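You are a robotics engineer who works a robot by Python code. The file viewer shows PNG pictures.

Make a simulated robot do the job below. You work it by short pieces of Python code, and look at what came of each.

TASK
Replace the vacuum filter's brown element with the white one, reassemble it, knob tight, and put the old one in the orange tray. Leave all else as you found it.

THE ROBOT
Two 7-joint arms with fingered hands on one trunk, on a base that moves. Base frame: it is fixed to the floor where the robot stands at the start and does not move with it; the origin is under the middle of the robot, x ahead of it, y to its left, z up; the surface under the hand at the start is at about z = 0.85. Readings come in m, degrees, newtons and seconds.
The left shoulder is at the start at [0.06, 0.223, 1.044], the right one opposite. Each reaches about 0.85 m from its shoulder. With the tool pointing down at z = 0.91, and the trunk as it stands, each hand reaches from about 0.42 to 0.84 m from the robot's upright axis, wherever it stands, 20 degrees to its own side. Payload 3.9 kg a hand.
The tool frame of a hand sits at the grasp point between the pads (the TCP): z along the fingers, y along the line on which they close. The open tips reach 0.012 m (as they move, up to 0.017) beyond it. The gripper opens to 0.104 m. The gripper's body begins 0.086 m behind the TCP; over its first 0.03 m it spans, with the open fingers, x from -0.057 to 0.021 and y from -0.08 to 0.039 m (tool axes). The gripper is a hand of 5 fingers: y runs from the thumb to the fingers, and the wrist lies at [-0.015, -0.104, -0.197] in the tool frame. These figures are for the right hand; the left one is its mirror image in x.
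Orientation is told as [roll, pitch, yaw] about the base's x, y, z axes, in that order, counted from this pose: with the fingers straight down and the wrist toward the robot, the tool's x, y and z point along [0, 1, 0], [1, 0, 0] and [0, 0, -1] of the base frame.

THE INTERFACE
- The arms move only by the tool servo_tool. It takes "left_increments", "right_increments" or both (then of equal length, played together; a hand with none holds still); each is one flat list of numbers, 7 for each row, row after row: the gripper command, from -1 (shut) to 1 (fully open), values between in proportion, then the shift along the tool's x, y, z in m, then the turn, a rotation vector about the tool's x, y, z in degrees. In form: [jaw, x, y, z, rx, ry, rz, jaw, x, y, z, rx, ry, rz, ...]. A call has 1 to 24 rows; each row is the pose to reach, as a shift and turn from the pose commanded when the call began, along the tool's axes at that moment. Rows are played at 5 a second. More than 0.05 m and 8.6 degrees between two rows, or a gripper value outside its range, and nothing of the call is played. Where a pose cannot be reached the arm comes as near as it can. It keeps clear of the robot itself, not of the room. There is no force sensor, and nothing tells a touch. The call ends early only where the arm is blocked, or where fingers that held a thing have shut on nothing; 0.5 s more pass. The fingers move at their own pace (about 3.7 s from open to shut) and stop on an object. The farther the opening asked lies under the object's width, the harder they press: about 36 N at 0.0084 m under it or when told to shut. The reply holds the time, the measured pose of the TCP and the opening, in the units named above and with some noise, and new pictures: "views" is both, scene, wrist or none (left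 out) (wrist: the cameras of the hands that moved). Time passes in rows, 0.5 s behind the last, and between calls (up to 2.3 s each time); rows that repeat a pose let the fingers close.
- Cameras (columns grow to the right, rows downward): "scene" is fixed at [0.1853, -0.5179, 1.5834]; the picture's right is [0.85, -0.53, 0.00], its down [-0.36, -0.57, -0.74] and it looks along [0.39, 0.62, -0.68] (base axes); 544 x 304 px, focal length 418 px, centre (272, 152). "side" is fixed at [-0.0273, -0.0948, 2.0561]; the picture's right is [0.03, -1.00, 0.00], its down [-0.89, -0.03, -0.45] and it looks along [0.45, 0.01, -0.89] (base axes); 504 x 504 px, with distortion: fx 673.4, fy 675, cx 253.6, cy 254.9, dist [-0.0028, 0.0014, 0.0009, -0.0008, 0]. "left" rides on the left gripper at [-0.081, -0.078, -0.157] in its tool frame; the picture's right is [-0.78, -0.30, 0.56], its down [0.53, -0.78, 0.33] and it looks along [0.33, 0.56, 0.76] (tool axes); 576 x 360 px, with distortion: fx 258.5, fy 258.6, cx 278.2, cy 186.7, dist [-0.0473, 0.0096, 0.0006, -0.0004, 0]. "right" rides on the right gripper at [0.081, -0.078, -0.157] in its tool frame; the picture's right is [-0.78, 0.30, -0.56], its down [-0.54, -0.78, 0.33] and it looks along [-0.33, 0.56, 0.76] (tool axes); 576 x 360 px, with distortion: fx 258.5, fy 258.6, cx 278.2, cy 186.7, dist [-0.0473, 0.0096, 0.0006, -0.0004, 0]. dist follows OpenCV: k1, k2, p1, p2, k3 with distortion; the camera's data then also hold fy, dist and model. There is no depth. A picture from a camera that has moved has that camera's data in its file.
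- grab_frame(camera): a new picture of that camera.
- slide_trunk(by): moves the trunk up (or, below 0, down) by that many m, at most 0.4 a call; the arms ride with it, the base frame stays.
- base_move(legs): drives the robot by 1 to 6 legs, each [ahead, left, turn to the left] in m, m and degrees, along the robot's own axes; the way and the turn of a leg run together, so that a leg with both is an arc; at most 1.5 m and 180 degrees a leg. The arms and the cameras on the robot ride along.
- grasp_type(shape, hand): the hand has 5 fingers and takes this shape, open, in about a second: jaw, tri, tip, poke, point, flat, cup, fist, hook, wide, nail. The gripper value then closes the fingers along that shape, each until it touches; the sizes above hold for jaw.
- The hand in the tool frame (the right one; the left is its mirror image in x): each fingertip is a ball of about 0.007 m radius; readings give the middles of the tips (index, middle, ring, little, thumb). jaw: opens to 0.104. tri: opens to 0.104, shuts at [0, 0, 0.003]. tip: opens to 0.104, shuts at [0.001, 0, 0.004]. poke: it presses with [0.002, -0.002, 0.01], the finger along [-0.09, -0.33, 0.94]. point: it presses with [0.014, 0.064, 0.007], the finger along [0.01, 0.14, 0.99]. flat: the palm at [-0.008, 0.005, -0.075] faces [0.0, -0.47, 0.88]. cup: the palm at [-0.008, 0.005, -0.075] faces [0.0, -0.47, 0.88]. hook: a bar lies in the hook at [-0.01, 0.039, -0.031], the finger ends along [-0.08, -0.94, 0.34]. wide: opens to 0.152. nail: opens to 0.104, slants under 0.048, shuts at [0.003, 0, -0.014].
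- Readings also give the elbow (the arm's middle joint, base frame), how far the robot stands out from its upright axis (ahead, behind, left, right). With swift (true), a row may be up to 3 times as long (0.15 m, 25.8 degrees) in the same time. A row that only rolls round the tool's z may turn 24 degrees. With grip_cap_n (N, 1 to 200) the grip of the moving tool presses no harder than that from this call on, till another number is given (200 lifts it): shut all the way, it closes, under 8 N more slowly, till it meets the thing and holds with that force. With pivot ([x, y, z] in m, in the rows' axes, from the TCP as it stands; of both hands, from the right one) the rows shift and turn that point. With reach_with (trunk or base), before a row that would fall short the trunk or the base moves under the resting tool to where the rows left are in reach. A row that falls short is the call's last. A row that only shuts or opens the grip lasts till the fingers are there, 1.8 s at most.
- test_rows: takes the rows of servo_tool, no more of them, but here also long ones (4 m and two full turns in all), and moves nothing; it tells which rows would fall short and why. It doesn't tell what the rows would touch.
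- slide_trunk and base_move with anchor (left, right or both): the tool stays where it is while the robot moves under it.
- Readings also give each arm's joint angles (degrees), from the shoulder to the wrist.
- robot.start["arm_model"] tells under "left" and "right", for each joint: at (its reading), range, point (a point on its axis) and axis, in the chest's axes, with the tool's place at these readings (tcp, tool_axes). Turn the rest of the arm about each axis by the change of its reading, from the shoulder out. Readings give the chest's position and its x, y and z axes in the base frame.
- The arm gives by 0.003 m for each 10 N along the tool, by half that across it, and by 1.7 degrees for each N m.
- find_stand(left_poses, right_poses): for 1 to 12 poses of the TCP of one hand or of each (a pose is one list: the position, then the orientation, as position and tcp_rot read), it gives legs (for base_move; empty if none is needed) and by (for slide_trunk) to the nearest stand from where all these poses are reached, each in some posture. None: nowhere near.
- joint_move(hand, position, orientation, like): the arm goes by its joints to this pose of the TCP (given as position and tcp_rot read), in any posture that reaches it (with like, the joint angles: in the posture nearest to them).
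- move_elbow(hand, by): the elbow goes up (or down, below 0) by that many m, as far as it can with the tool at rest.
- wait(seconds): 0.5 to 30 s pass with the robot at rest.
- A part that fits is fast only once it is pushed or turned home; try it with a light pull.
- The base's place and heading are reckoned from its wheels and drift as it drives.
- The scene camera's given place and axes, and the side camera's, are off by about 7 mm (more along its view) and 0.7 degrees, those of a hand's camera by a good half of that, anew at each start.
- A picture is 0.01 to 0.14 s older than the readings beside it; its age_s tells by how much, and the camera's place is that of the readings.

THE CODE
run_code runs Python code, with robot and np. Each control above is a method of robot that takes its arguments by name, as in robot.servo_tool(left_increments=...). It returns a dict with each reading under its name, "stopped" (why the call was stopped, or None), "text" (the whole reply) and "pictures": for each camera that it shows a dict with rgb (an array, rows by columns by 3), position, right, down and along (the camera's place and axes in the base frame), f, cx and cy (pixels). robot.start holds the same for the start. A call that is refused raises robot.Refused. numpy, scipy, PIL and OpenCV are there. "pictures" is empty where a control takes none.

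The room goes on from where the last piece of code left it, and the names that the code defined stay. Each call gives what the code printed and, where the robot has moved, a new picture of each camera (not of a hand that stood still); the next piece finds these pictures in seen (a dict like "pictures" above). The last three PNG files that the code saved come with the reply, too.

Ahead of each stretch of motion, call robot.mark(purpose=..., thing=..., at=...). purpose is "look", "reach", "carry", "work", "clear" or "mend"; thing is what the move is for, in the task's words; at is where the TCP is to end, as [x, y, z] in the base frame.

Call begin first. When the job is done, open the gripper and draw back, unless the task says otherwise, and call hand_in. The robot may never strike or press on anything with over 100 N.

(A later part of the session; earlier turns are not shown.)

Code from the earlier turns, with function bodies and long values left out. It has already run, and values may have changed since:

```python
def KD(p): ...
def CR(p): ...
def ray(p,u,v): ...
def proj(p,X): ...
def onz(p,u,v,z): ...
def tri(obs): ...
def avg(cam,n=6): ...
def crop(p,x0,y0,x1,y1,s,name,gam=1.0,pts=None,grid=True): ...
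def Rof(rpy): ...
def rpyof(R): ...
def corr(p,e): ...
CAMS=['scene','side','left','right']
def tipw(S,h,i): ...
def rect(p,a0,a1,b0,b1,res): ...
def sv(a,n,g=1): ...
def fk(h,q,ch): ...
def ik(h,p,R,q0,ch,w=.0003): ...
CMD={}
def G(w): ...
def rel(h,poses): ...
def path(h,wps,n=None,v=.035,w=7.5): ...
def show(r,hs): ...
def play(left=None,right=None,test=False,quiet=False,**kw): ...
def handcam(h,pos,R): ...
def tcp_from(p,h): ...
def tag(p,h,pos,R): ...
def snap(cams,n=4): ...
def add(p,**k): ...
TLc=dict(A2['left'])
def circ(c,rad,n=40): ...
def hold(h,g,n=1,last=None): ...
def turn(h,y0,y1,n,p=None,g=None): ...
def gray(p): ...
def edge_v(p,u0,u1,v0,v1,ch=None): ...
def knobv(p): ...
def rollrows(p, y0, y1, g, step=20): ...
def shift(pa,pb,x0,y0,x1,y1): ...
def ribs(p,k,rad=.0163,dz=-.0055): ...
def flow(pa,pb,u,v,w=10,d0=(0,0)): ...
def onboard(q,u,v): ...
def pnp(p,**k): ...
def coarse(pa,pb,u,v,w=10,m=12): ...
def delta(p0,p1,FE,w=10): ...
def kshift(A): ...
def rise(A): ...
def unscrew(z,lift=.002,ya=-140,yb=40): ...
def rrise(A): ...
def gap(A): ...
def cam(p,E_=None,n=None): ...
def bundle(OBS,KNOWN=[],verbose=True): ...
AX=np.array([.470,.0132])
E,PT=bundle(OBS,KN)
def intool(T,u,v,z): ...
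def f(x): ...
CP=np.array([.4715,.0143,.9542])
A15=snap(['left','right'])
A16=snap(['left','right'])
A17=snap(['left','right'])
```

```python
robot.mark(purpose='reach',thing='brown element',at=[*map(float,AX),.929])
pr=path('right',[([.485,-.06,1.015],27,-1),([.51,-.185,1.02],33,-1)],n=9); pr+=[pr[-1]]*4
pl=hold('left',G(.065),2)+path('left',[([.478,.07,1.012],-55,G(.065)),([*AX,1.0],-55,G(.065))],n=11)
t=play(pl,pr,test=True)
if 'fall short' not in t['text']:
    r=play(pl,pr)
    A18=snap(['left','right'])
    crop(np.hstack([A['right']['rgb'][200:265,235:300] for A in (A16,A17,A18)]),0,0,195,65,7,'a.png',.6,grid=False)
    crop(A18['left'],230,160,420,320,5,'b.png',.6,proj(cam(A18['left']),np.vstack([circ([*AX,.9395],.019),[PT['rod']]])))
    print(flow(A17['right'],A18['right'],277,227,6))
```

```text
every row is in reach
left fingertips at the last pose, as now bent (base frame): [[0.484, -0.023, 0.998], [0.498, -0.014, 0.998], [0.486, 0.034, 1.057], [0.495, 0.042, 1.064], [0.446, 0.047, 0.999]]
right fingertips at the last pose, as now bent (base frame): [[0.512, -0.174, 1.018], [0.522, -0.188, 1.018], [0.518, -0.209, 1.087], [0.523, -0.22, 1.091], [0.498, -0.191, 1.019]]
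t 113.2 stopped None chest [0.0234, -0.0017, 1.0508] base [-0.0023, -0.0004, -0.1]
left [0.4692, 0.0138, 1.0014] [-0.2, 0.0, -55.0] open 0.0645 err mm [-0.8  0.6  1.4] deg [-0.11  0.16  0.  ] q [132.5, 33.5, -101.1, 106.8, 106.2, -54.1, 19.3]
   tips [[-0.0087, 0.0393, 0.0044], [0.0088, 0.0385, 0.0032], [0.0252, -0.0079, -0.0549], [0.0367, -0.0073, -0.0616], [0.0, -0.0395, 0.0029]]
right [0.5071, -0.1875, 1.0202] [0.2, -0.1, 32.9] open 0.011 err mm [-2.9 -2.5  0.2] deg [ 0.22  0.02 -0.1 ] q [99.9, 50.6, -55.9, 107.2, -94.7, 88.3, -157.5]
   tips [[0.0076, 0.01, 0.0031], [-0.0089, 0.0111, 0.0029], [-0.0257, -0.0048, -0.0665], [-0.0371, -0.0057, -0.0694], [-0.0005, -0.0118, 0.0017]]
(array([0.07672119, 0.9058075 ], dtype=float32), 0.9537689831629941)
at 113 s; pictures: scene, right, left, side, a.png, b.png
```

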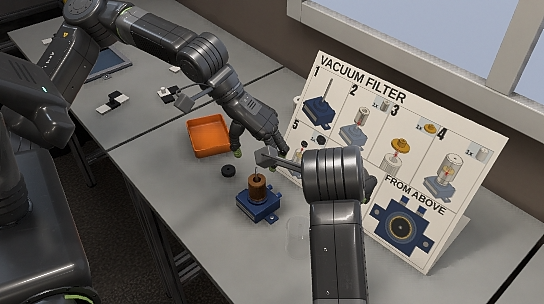

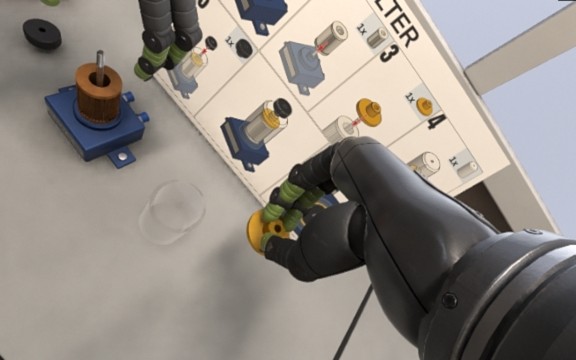

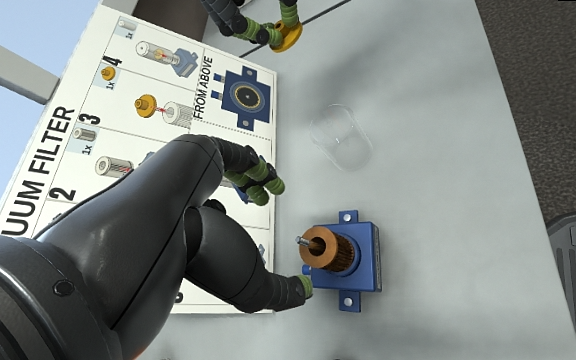

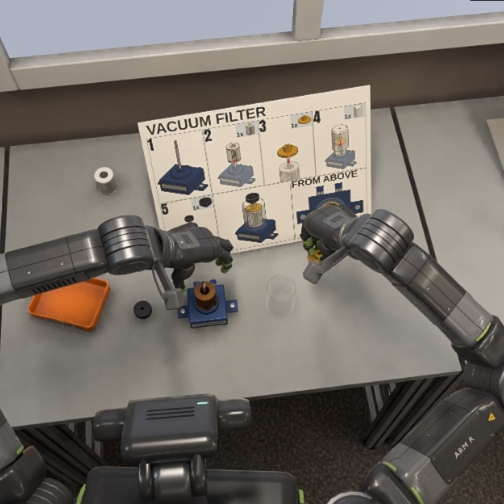

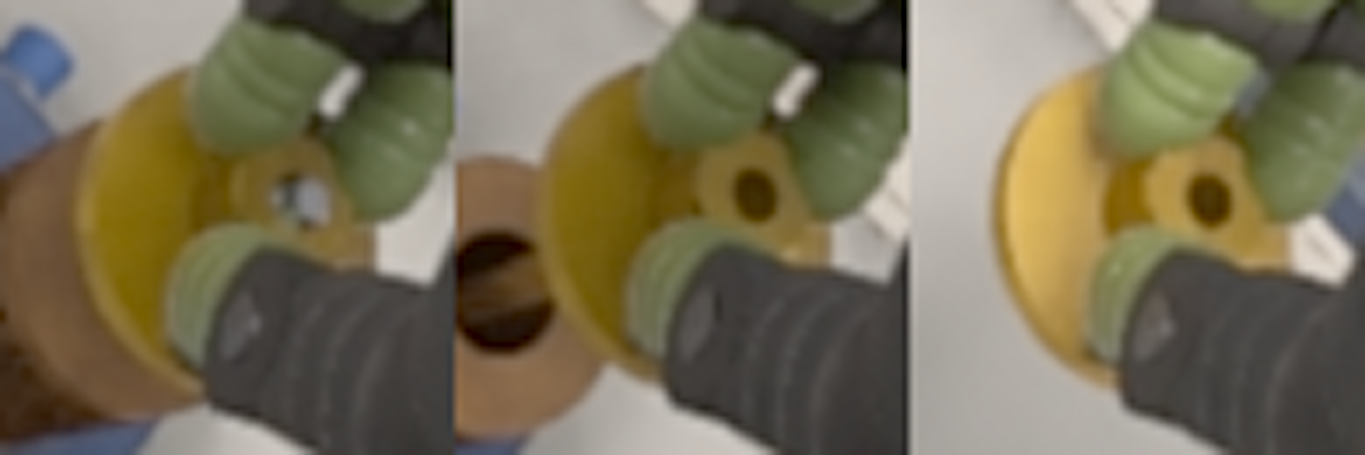

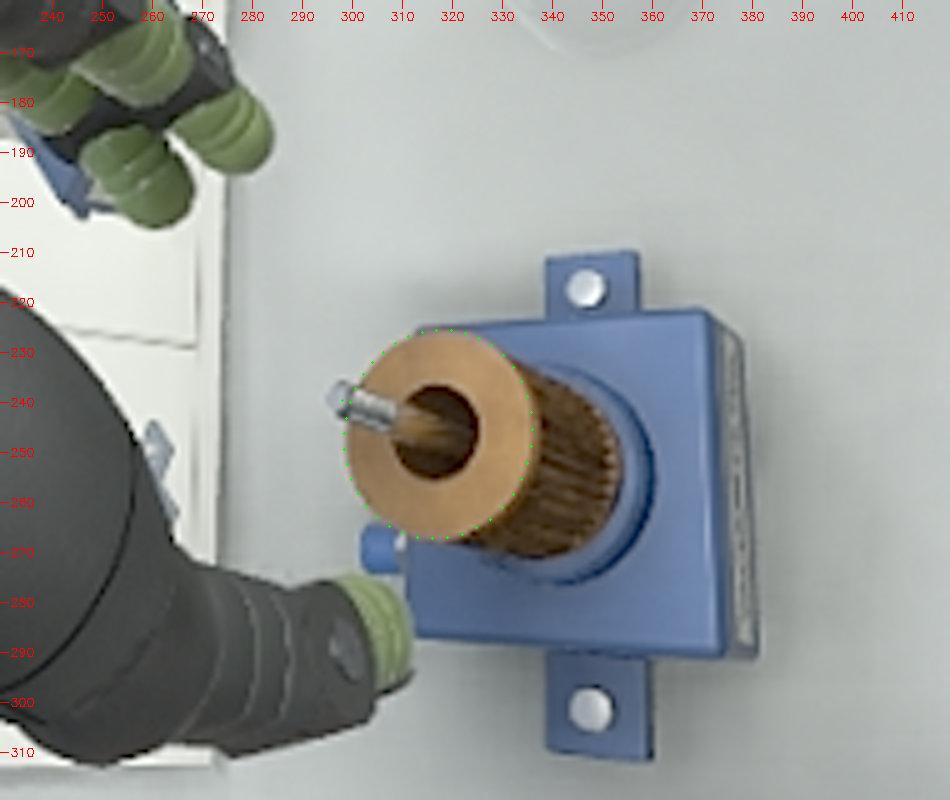

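```python
ZE=.928
pl=path('left',[([*AX,.96],-55,G(.06)),([*AX,ZE],-55,G(.052))],n=6); pl+=hold('left',-1,2,pl[-1])
r=play(pl,grip_cap_n=14)
A19=snap(['left','right'])
crop(A19['left'],210,150,400,320,5,'b.png',.6)
crop(A19['right'],30,20,170,175,6,'a.png',.6)
print(flow(A18['right'],A19['right'],277,228,6))
```

```text
t 116.7 stopped None chest [0.0236, -0.0001, 1.05] base [-0.0023, -0.0004, -0.1]
left [0.469, 0.0122, 0.9298] [-0.2, -0.1, -55.0] open 0.03 err mm [-1.  -1.   1.8] deg [-0.2   0.11 -0.  ] q [127.5, 34.0, -106.7, 112.0, 95.7, -46.5, 25.0]
   tips [[-0.0089, 0.021, 0.0034], [0.0083, 0.0212, 0.0033], [0.0256, -0.0066, -0.0626], [0.0364, -0.0075, -0.0677], [0.0008, -0.0248, 0.0039]]
(array([-0.00195312, -0.02944946], dtype=float32), 0.9961545731858764)
at 117 s; pictures: scene, left, side, b.png, a.png
```

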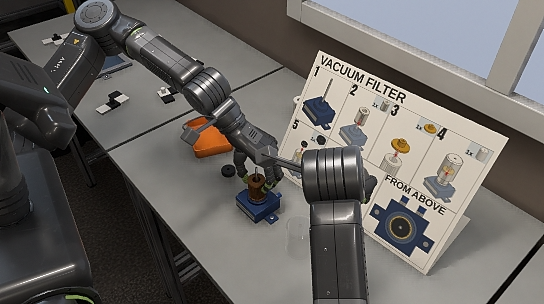

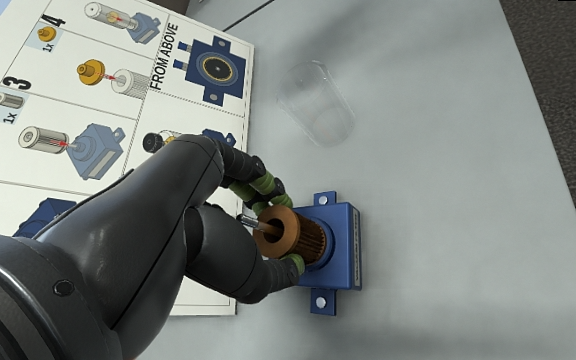

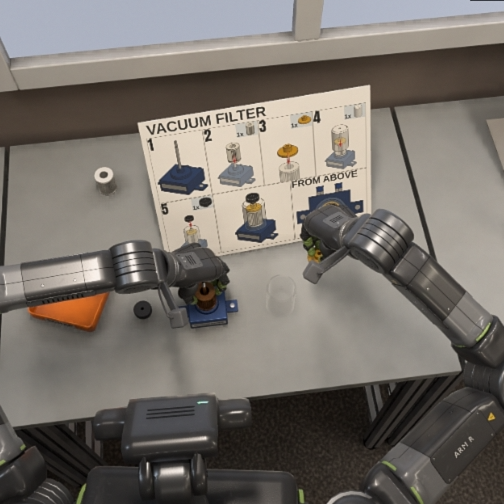

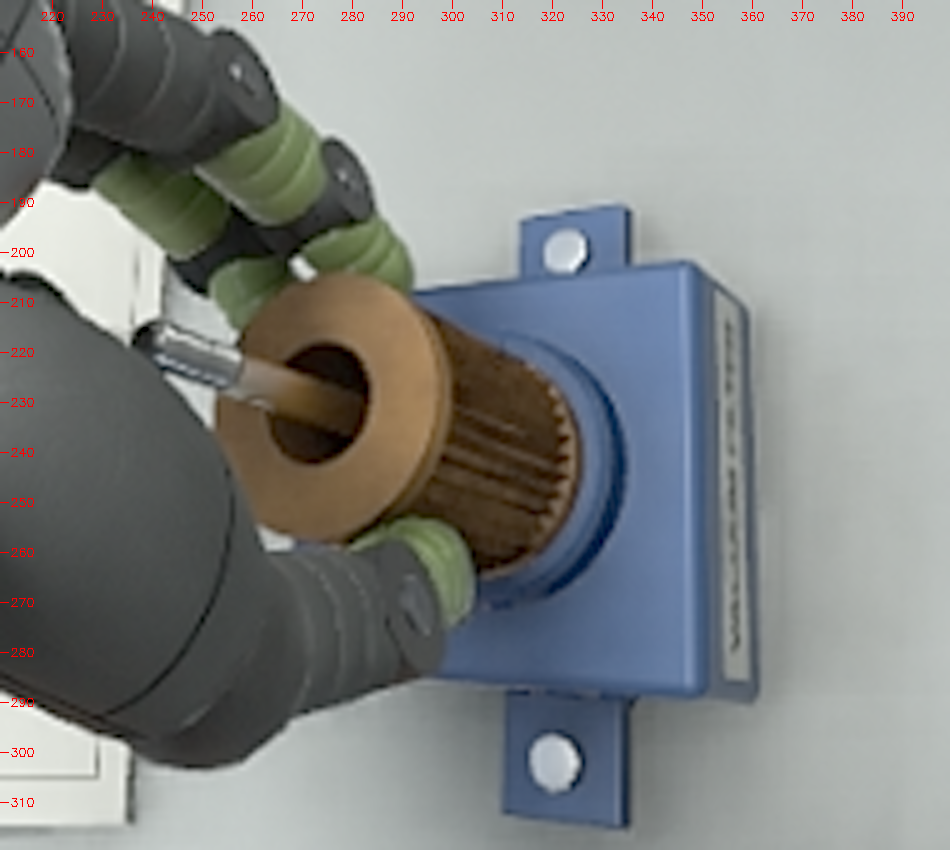

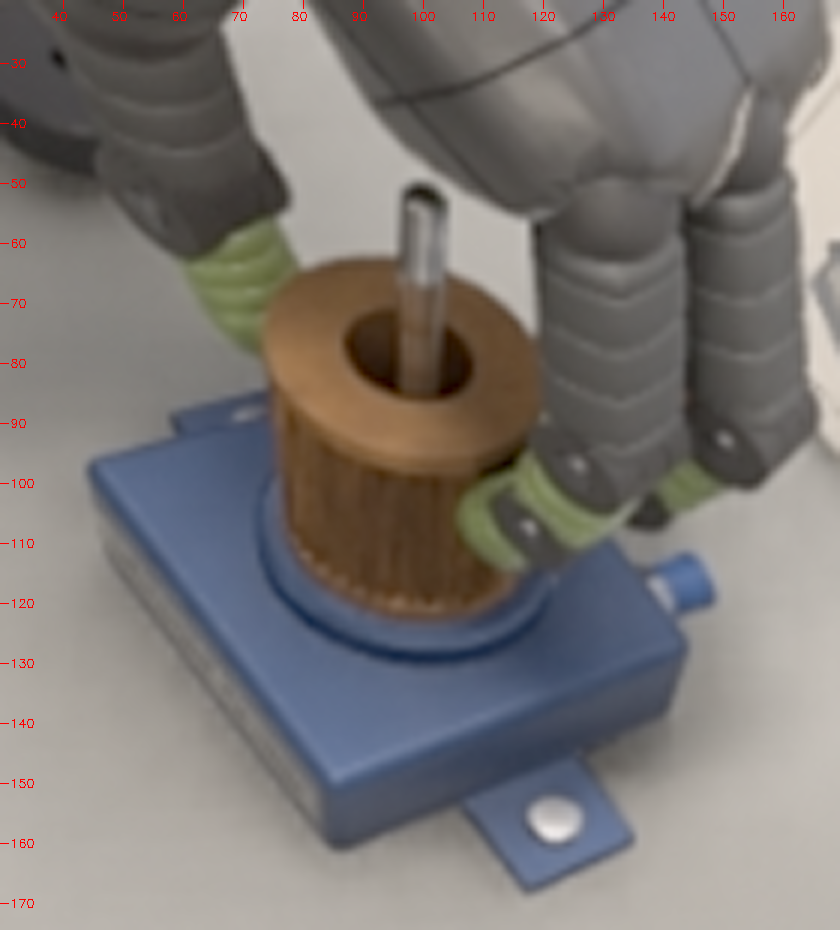

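```python
TP=np.array([.476,.274])
robot.mark(purpose='carry',thing='brown element',at=[*map(float,TP),.892])
pl=[(np.array([*AX,ZE+z]),Rof([0,0,-55]),-1) for z in (.003,.009,.018,.032,.05,.068,.085,.098,.105)]
r=play(pl)
A20=snap(['left','right'])
crop(A20['left'],210,150,420,320,5,'b.png',.6)
crop(A20['right'],30,0,170,175,6,'a.png',.6)
print(flow(A18['right'],A20['right'],277,228,6))
```

```text
t 118.9 stopped None chest [0.0225, -0.0002, 1.0512] base [-0.0023, -0.0004, -0.1]
left [0.4694, 0.0132, 1.0353] [-0.2, 0.0, -55.0] open 0.03 err mm [-0.6  0.   2.3] deg [-0.11  0.16  0.  ] q [134.7, 32.8, -98.8, 103.4, 110.3, -57.8, 17.0]
   tips [[-0.0089, 0.021, 0.0034], [0.0083, 0.0212, 0.0033], [0.0247, -0.0048, -0.0656], [0.0367, -0.0063, -0.0705], [0.0008, -0.0248, 0.0039]]
(array([ 0.10861206, -0.3011322 ], dtype=float32), 0.9854669965964554)
at 119 s; pictures: scene, left, side, b.png, a.png
```

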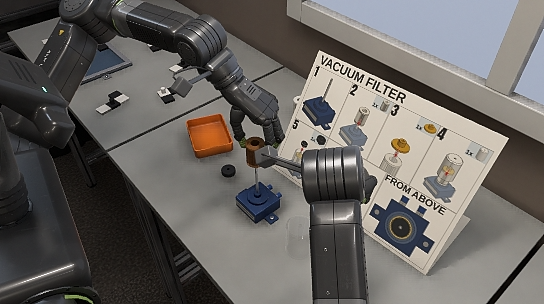

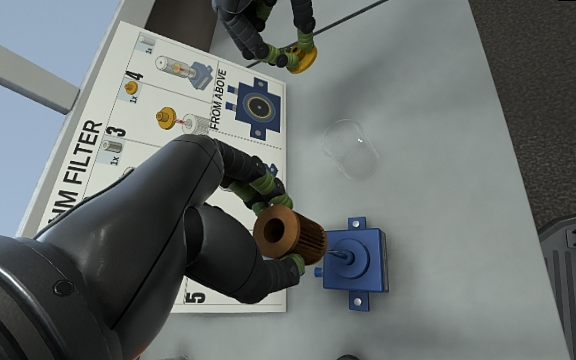

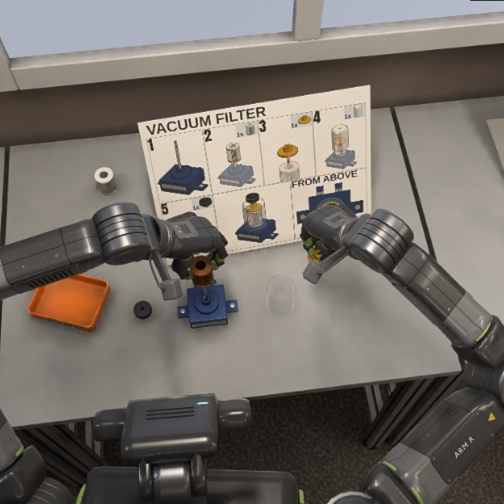

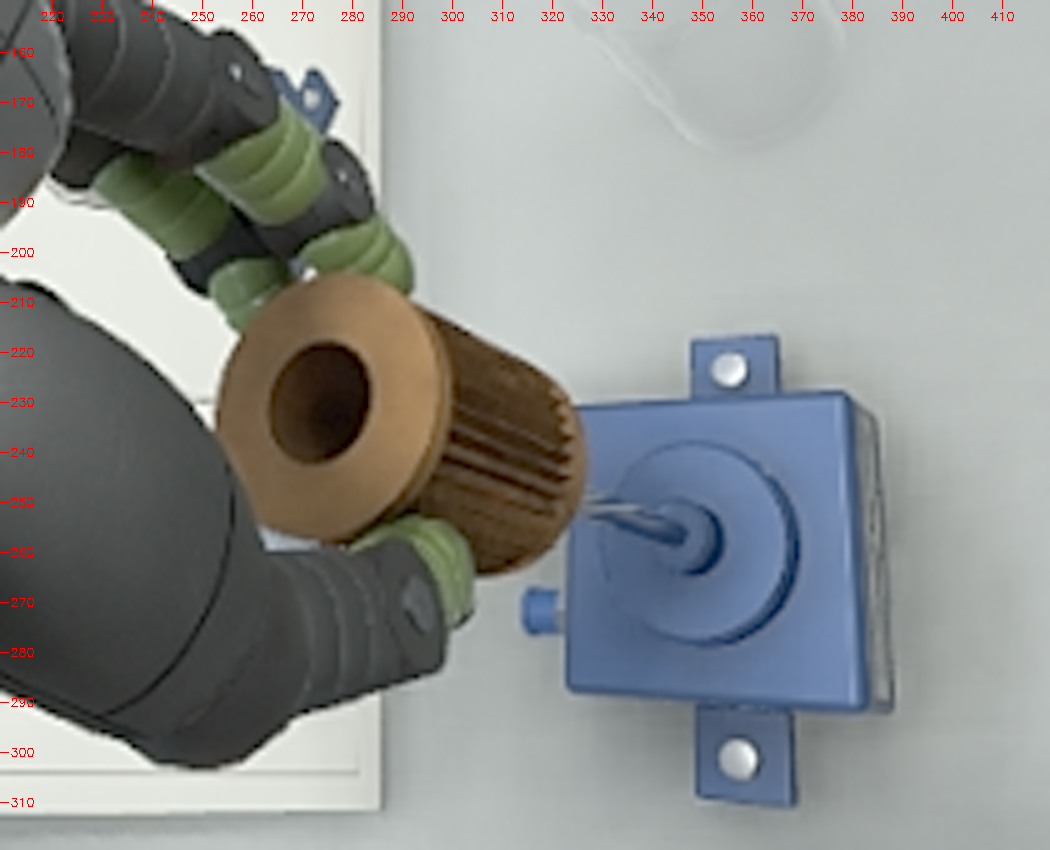

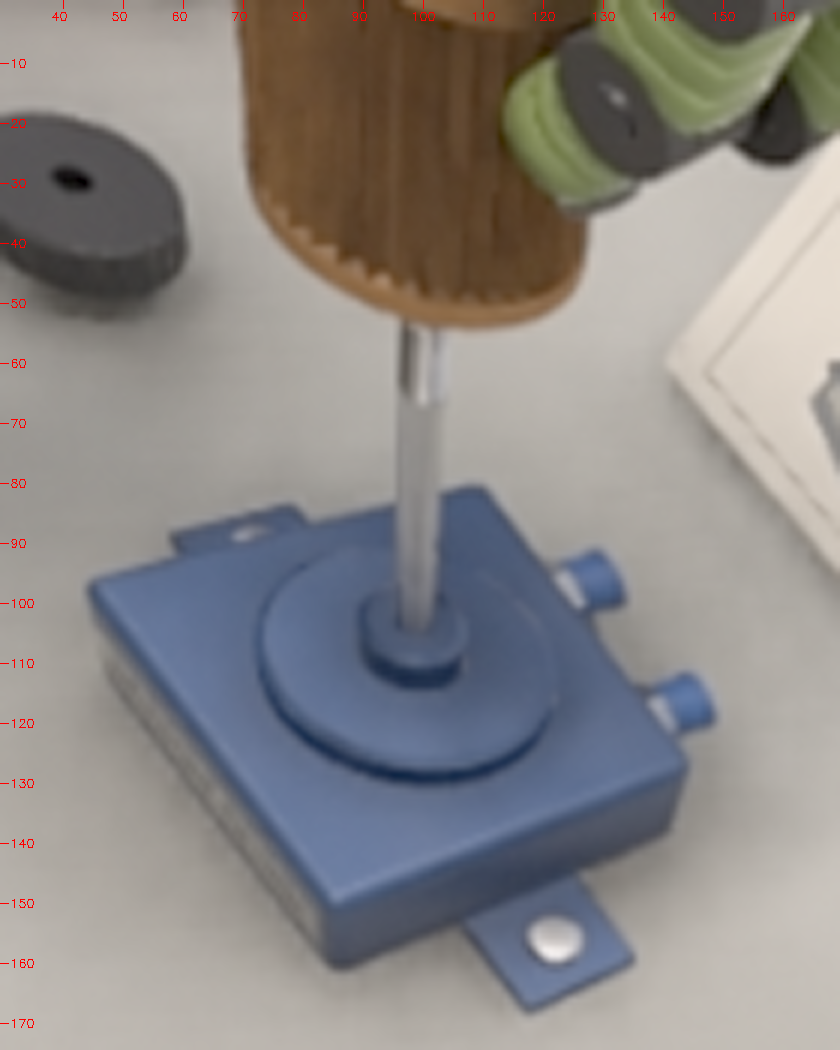

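```python
pl=path('left',[([.473,.19,1.015],-55,-1),([*TP,.955],-55,-1),([*TP,.904],-55,-1)],n=14)
pl+=[(np.array([*TP,z]),Rof([0,0,-55]),-1) for z in (.896,.8915)]
t=play(pl,test=True)
if 'fall short' not in t['text']:
    r=play(pl)
    A21=snap(CAMS)
    crop(A21['left'],190,100,450,360,4,'b.png',.6)
    crop(A21['scene'],175,85,255,170,10,'a.png',.6)
    print(flow(A18['right'],A21['right'],277,228,6),flow(A20['left'],A21['left'],274,230,14))
```

```text
every row is in reach
left fingertips at the last pose, as now bent (base frame): [[0.48, 0.252, 0.889], [0.494, 0.262, 0.889], [0.493, 0.293, 0.958], [0.502, 0.301, 0.964], [0.461, 0.295, 0.89]]
t 122.8 stopped None chest [0.0223, 0.0011, 1.0505] base [-0.0023, -0.0004, -0.1]
left [0.4754, 0.2754, 0.8944] [-0.2, -0.1, -55.0] open 0.03 err mm [-0.6  1.4  2.9] deg [-0.2   0.11 -0.  ] q [119.6, 72.9, -104.1, 109.4, 110.3, -57.6, -22.7]
   tips [[-0.0089, 0.021, 0.0034], [0.0079, 0.0199, 0.0043], [0.025, -0.0041, -0.0661], [0.0367, -0.0063, -0.0705], [-0.0017, -0.0252, 0.0033]]
(array([-0.42251587, -0.06808472], dtype=float32), 0.9857220391489158) (array([ 0.46444702, -0.09213257], dtype=float32), 0.9870094016396039)
at 123 s; pictures: scene, left, side, b.png, a.png
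```

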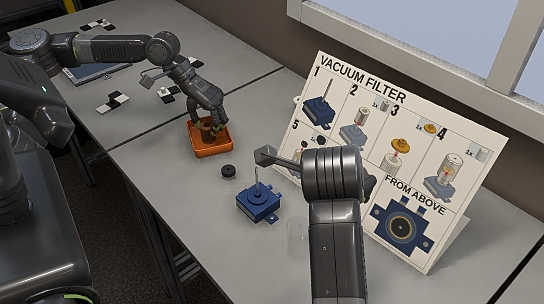

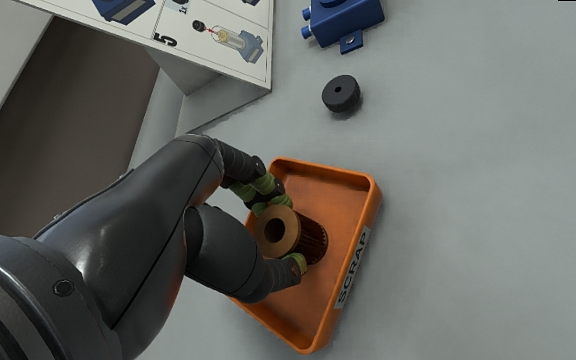

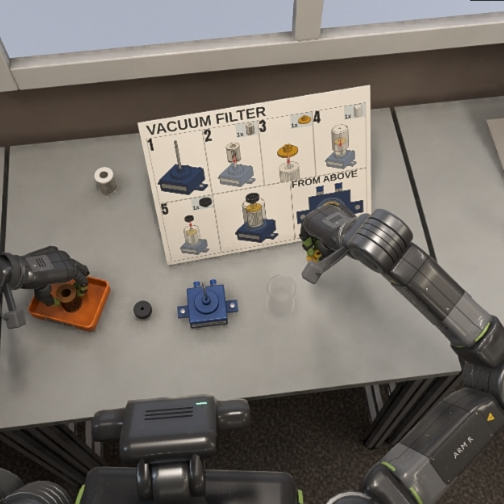

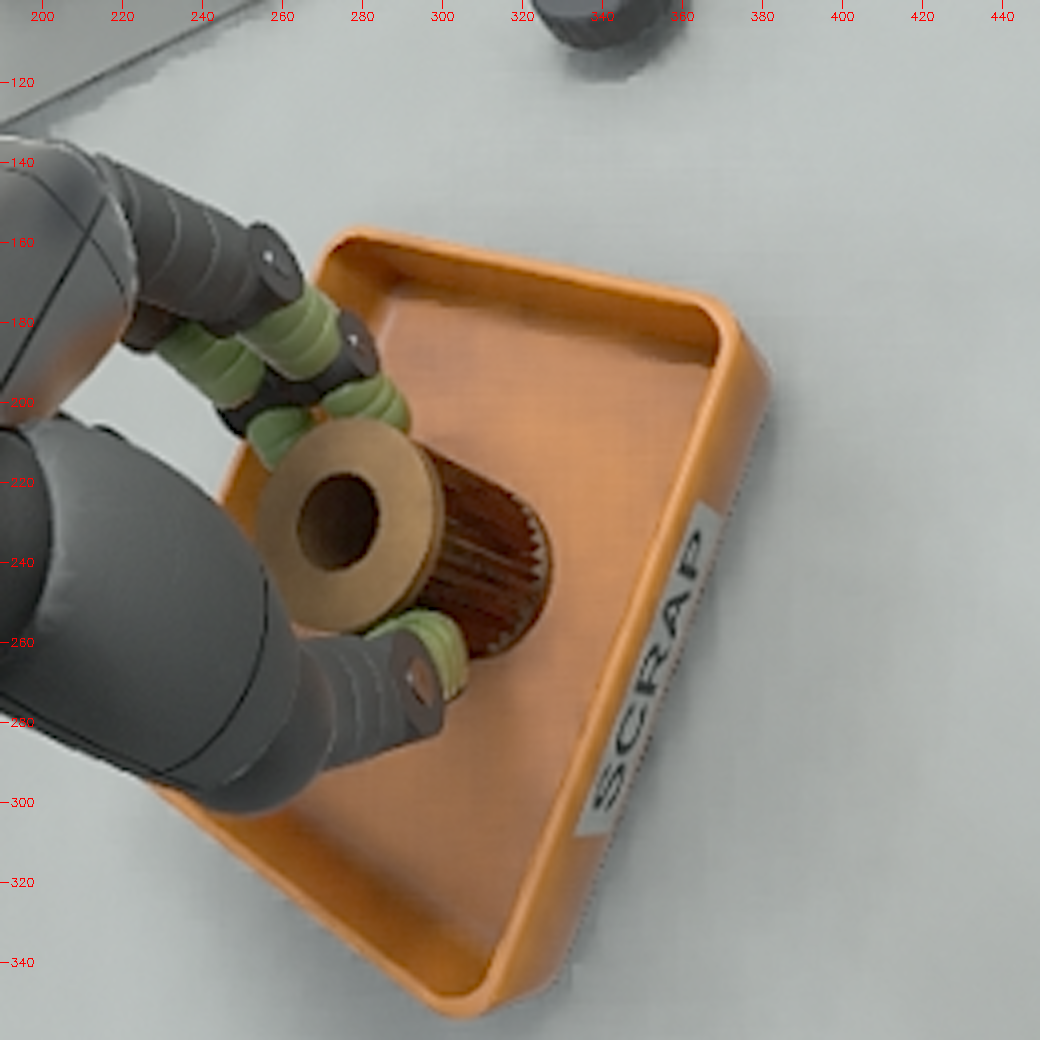

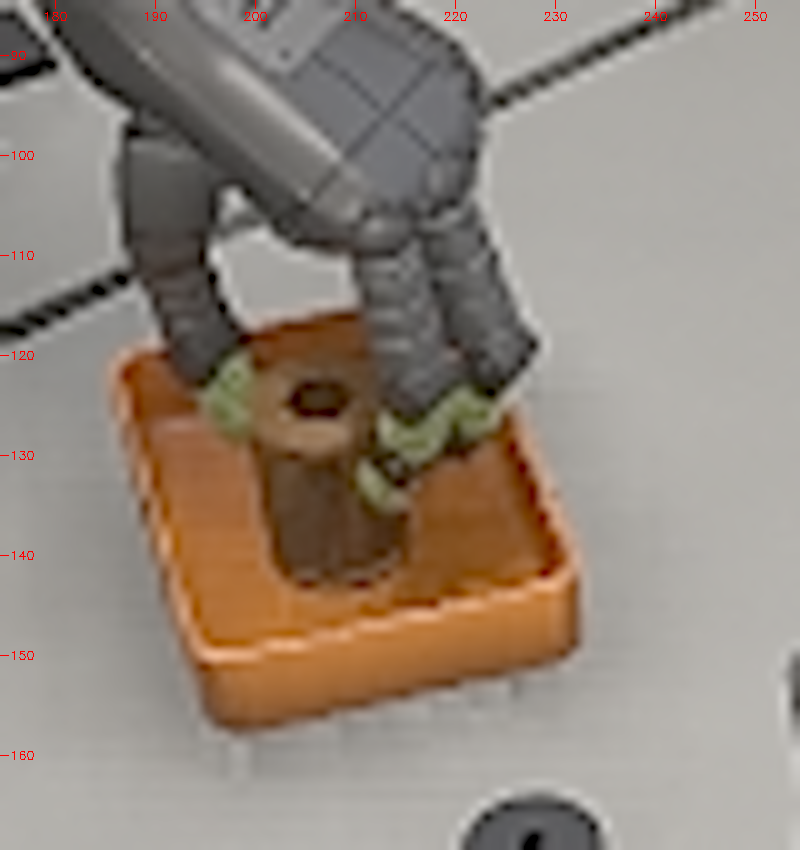

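```python
WP=np.array([.7415,.2398])
robot.mark(purpose='clear',thing='brown element',at=[*map(float,TP),.93])
r=play(hold('left',G(.054))+[(np.array([*TP,z]),Rof([0,0,-55]),G(.054)) for z in (.899,.913,.932)],quiet=True)
pl=path('left',[([.56,.275,.965],-45,G(.065)),([.725,.243,.955],-28,G(.065)),([*WP,.925],-28,G(.065))],n=12)
t=play(pl+[(np.array([*WP,.889]),pl[-1][1],pl[-1][2])],test=True)
if 'fall short' not in t['text']:
    robot.mark(purpose='reach',thing='white element',at=[*map(float,WP),.889])
    r=play(pl)
    A22=snap(CAMS)
    crop(A22['left'],230,160,380,320,6,'b.png',.7,proj(cam(A22['left']),np.vstack([circ([*WP,.9005],.019),circ([*WP,.8505],.019)])))
    print(flow(A18['right'],A22['right'],277,228,6))
```

```text
every row is in reach
left fingertips at the last pose, as now bent (base frame): [[0.767, 0.218, 0.887], [0.774, 0.232, 0.887], [0.746, 0.266, 0.946], [0.751, 0.277, 0.953], [0.71, 0.257, 0.888]]
t 127.9 stopped None chest [0.0245, -0.0011, 1.0499] base [-0.0023, -0.0004, -0.1]
left [0.7408, 0.2447, 0.9273] [-0.1, 0.2, -28.0] open 0.0636 err mm [-0.7  4.9  2.3] deg [0.01 0.22 0.  ] q [112.4, 27.1, -102.0, 40.8, 112.4, -58.4, -17.6]
   tips [[-0.009, 0.0387, 0.0042], [0.0086, 0.04, 0.004], [0.0247, -0.0066, -0.0546], [0.037, -0.0084, -0.0623], [-0.0001, -0.0397, 0.0031]]
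(array([-0.02783203, -0.30619812], dtype=float32), 0.987184001232024)
at 128 s; pictures: scene, left, side, b.png
```

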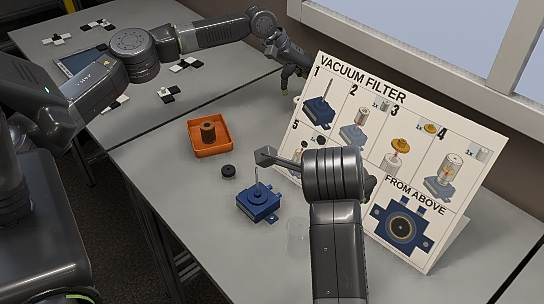

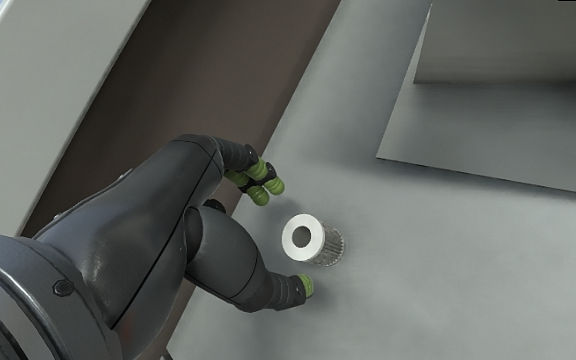

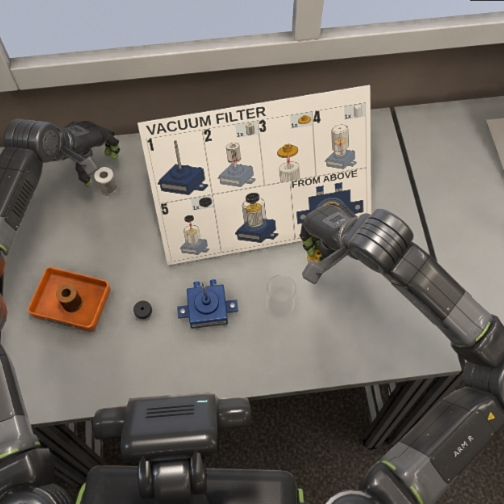

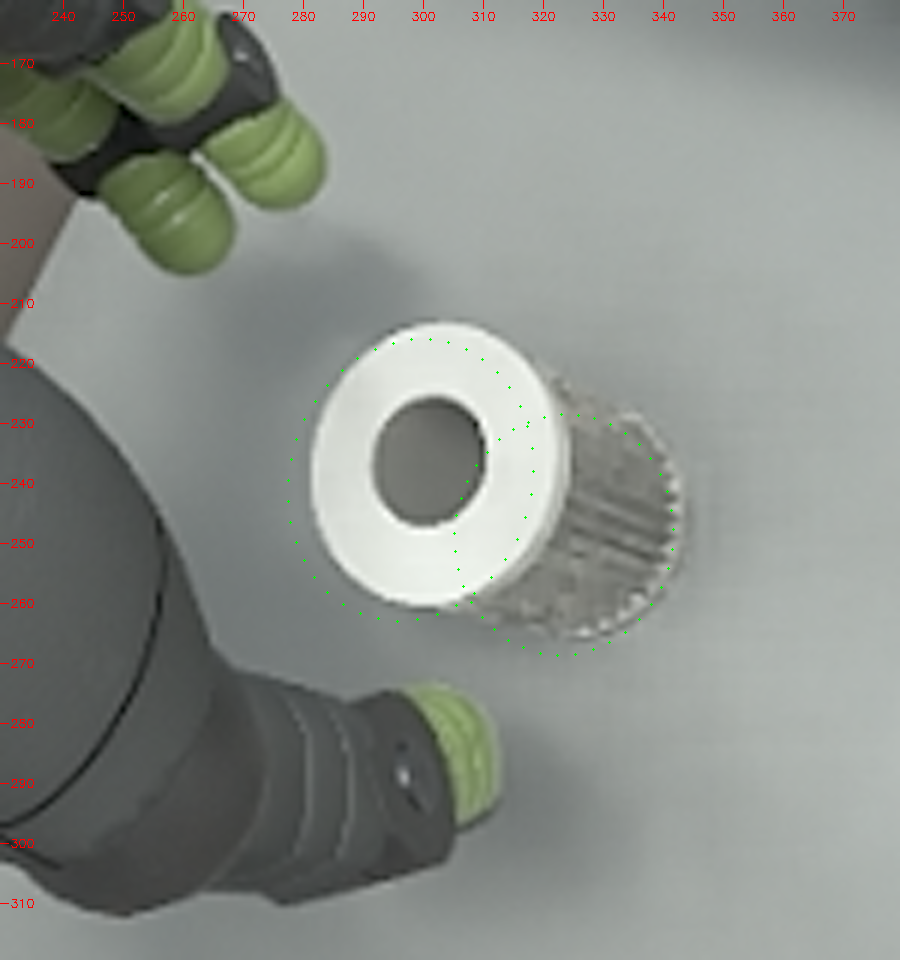

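```python
t=intool(TLc,301.1,236.3,.0255); print(t)
d=CMD['left']['R']@np.array([t[0],t[1]+.0005,0]); WP2=WP+d[:2]; print(WP2)
pl=path('left',[([*WP2,.91],-28,G(.06)),([*WP2,.888],-28,G(.05))],n=5); pl+=hold('left',-1,2,pl[-1])
r=play(pl,grip_cap_n=14)
A23=snap(['left','right'])
crop(np.hstack([A['left']['rgb'][180:290,235:345] for A in (A19,A23)]),0,0,220,110,6,'a.png',.7,grid=False)
print(flow(A18['right'],A23['right'],277,228,6))
```

```text
[-0.00375999  0.00056571  0.0255    ]
[0.74067576 0.23597981]
t 131.4 stopped None chest [0.0246, -0.0006, 1.0492] base [-0.0023, -0.0004, -0.1]
left [0.74, 0.2368, 0.8882] [-0.1, 0.2, -28.0] open 0.0298 err mm [-0.7  0.8  0.2] deg [0.01 0.22 0.  ] q [110.1, 28.0, -105.2, 44.5, 113.2, -53.1, -16.0]
   tips [[-0.0087, 0.0216, 0.0038], [0.0093, 0.0245, 0.0048], [0.0254, -0.0073, -0.0631], [0.0359, -0.0067, -0.0674], [-0.0015, -0.0221, 0.0036]]
(array([-0.02340698, -0.2592163 ], dtype=float32), 0.9867251579191441)
at 131 s; pictures: scene, left, side, a.png
```

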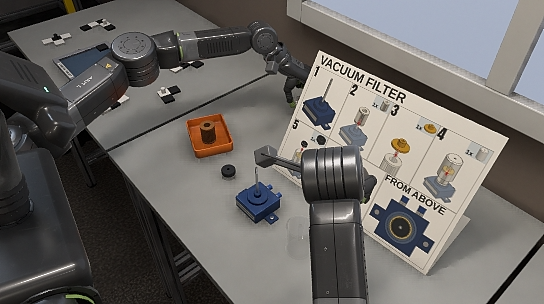

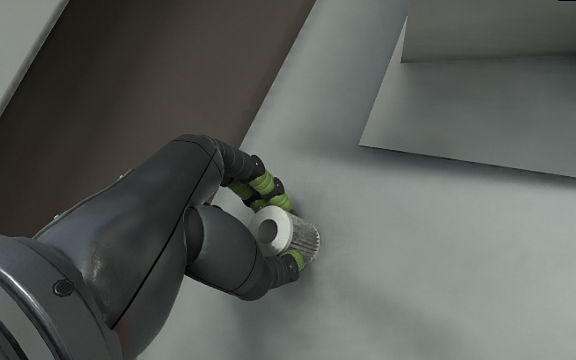

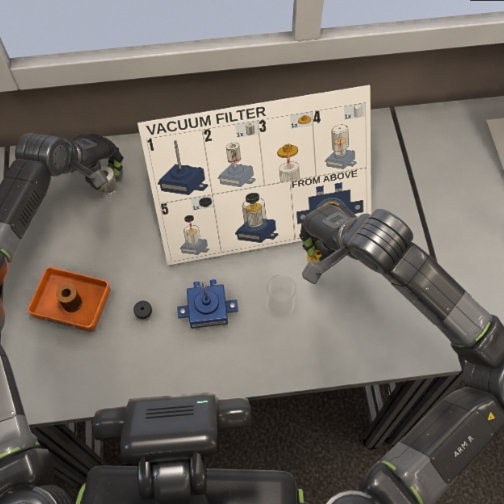

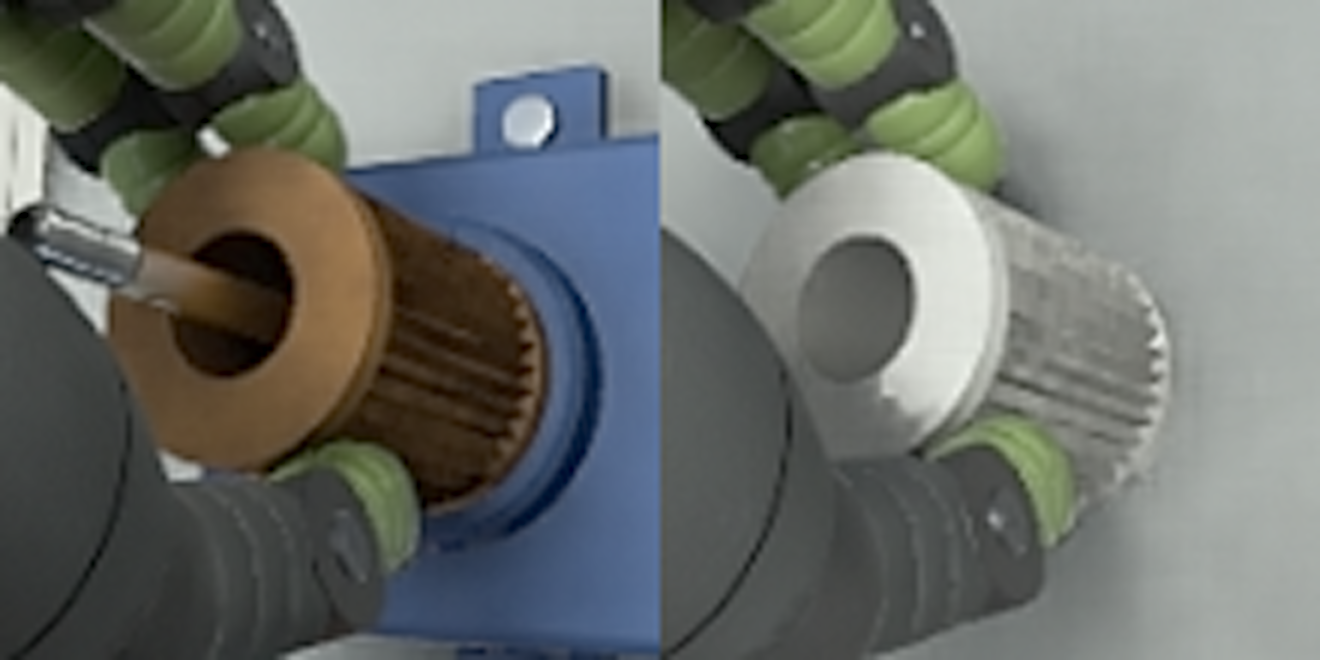

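```python
robot.mark(purpose='carry',thing='white element',at=[*map(float,AX),.927])
r=play([(np.array([*WP2,z]),Rof([0,0,-28]),-1) for z in (.892,.901,.915)])
A24=snap(['left'])
crop(np.hstack([A['left']['rgb'][180:290,235:345] for A in (A23,A24)]),0,0,220,110,6,'a.png',.7,grid=False)
```

```text
t 132.5 stopped None chest [0.0245, -0.0007, 1.0492] base [-0.0023, -0.0004, -0.1]
left [0.7405, 0.2366, 0.918] [0.0, 0.2, -28.0] open 0.0286 err mm [-0.2  0.6  3. ] deg [ 0.09  0.18 -0.  ] q [112.1, 27.1, -103.8, 42.4, 113.0, -56.5, -16.4]
   tips [[-0.0087, 0.0216, 0.0038], [0.0093, 0.0245, 0.0048], [0.0244, -0.0036, -0.0661], [0.0368, -0.0061, -0.0706], [-0.0015, -0.0221, 0.0036]]
at 133 s; pictures: scene, left, side, a.png
```

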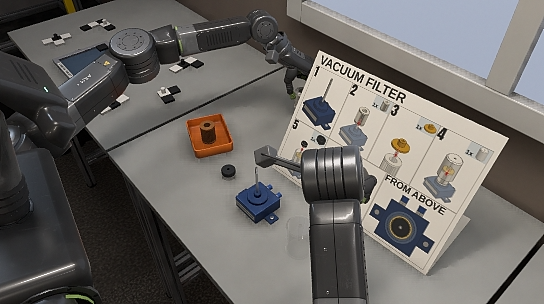

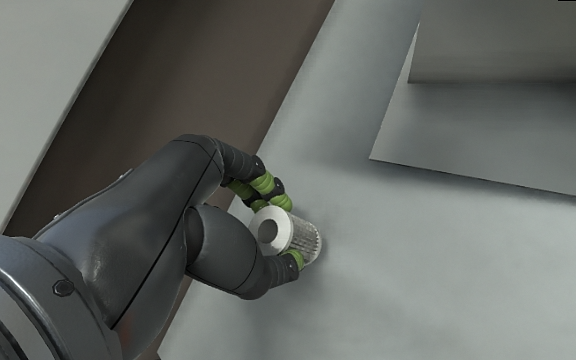

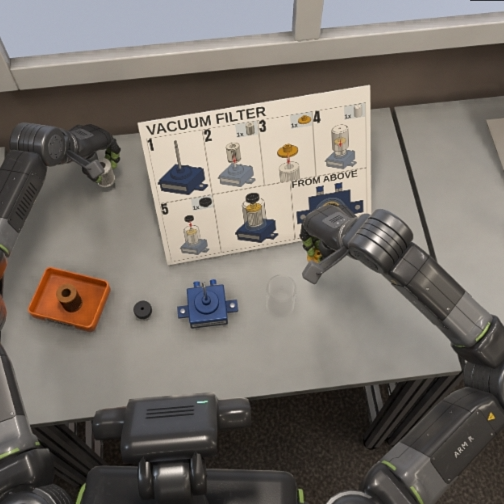

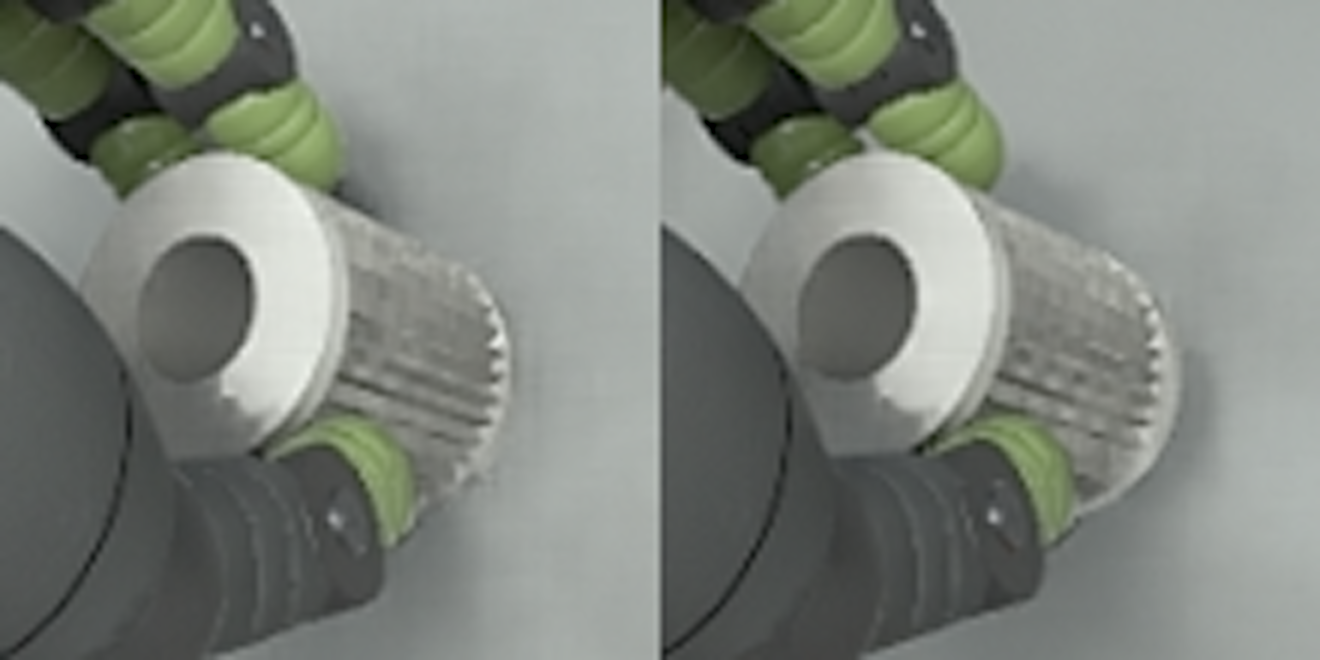

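```python
tw=intool(TLc,267.3,230.6,-.012); print(tw,intool(TLc,273.5,229.9,-.0115))
AW=AX-(Rof([0,0,-55])@np.array([tw[0],tw[1],0]))[:2]; print(AW)
pl=path('left',[([.62,.228,.985],-38,-1),([.495,.15,1.03],-52,-1),([*AW,1.03],-55,-1)],n=16)
r=play(pl)
```

```text
[ 0.00326107  0.00094072 -0.012     ] [-0.00136759 -0.00092452 -0.0115    ]
[0.46678911 0.01210012]
t 136.2 stopped None chest [0.0232, -0.0013, 1.0501] base [-0.0023, -0.0004, -0.1]
left [0.4677, 0.0116, 1.033] [0.1, 0.0, -54.8] open 0.0288 err mm [ 0.9 -0.5  3. ] deg [ 0.06 -0.08  0.2 ] q [135.5, 32.7, -99.8, 104.4, 110.1, -56.7, 17.9]
   tips [[-0.0085, 0.0205, 0.0043], [0.01, 0.0226, 0.0043], [0.0244, -0.0036, -0.0661], [0.0368, -0.0061, -0.0706], [-0.0007, -0.0222, 0.0033]]
at 136 s; pictures: scene, left, side
```

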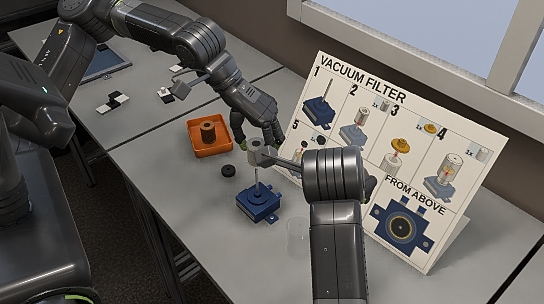

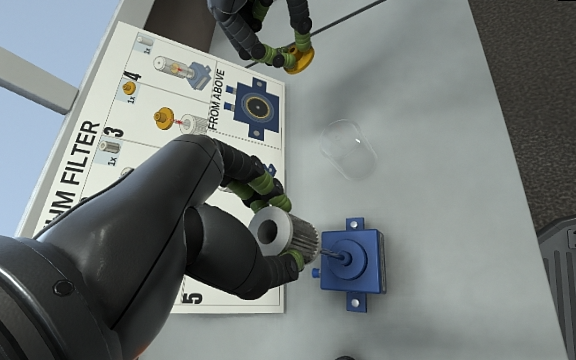

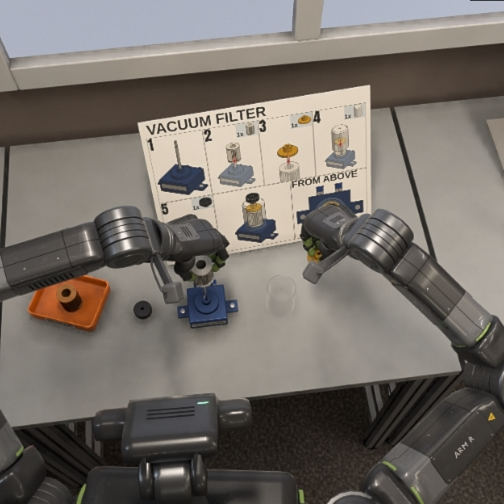

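```python
A25=snap(['left','right'])
crop(np.hstack([A['left']['rgb'][190:320,240:400] for A in (A20,A25)]),0,0,320,130,5,'a.png',.7,grid=False)
crop(np.hstack([A['right']['rgb'][0:170,40:160] for A in (A20,A25)]),0,0,240,170,6,'b.png',.7,grid=False)
print(flow(A18['right'],A25['right'],277,228,6),flow(A24['left'],A25['left'],267,231,14))
```

```text
(array([-0.44403076, -0.10128784], dtype=float32), 0.9817811900015522) (array([0.3109131, 0.4552002], dtype=float32), 0.8715780358147127)
at 136 s; pictures: a.png, b.png
```

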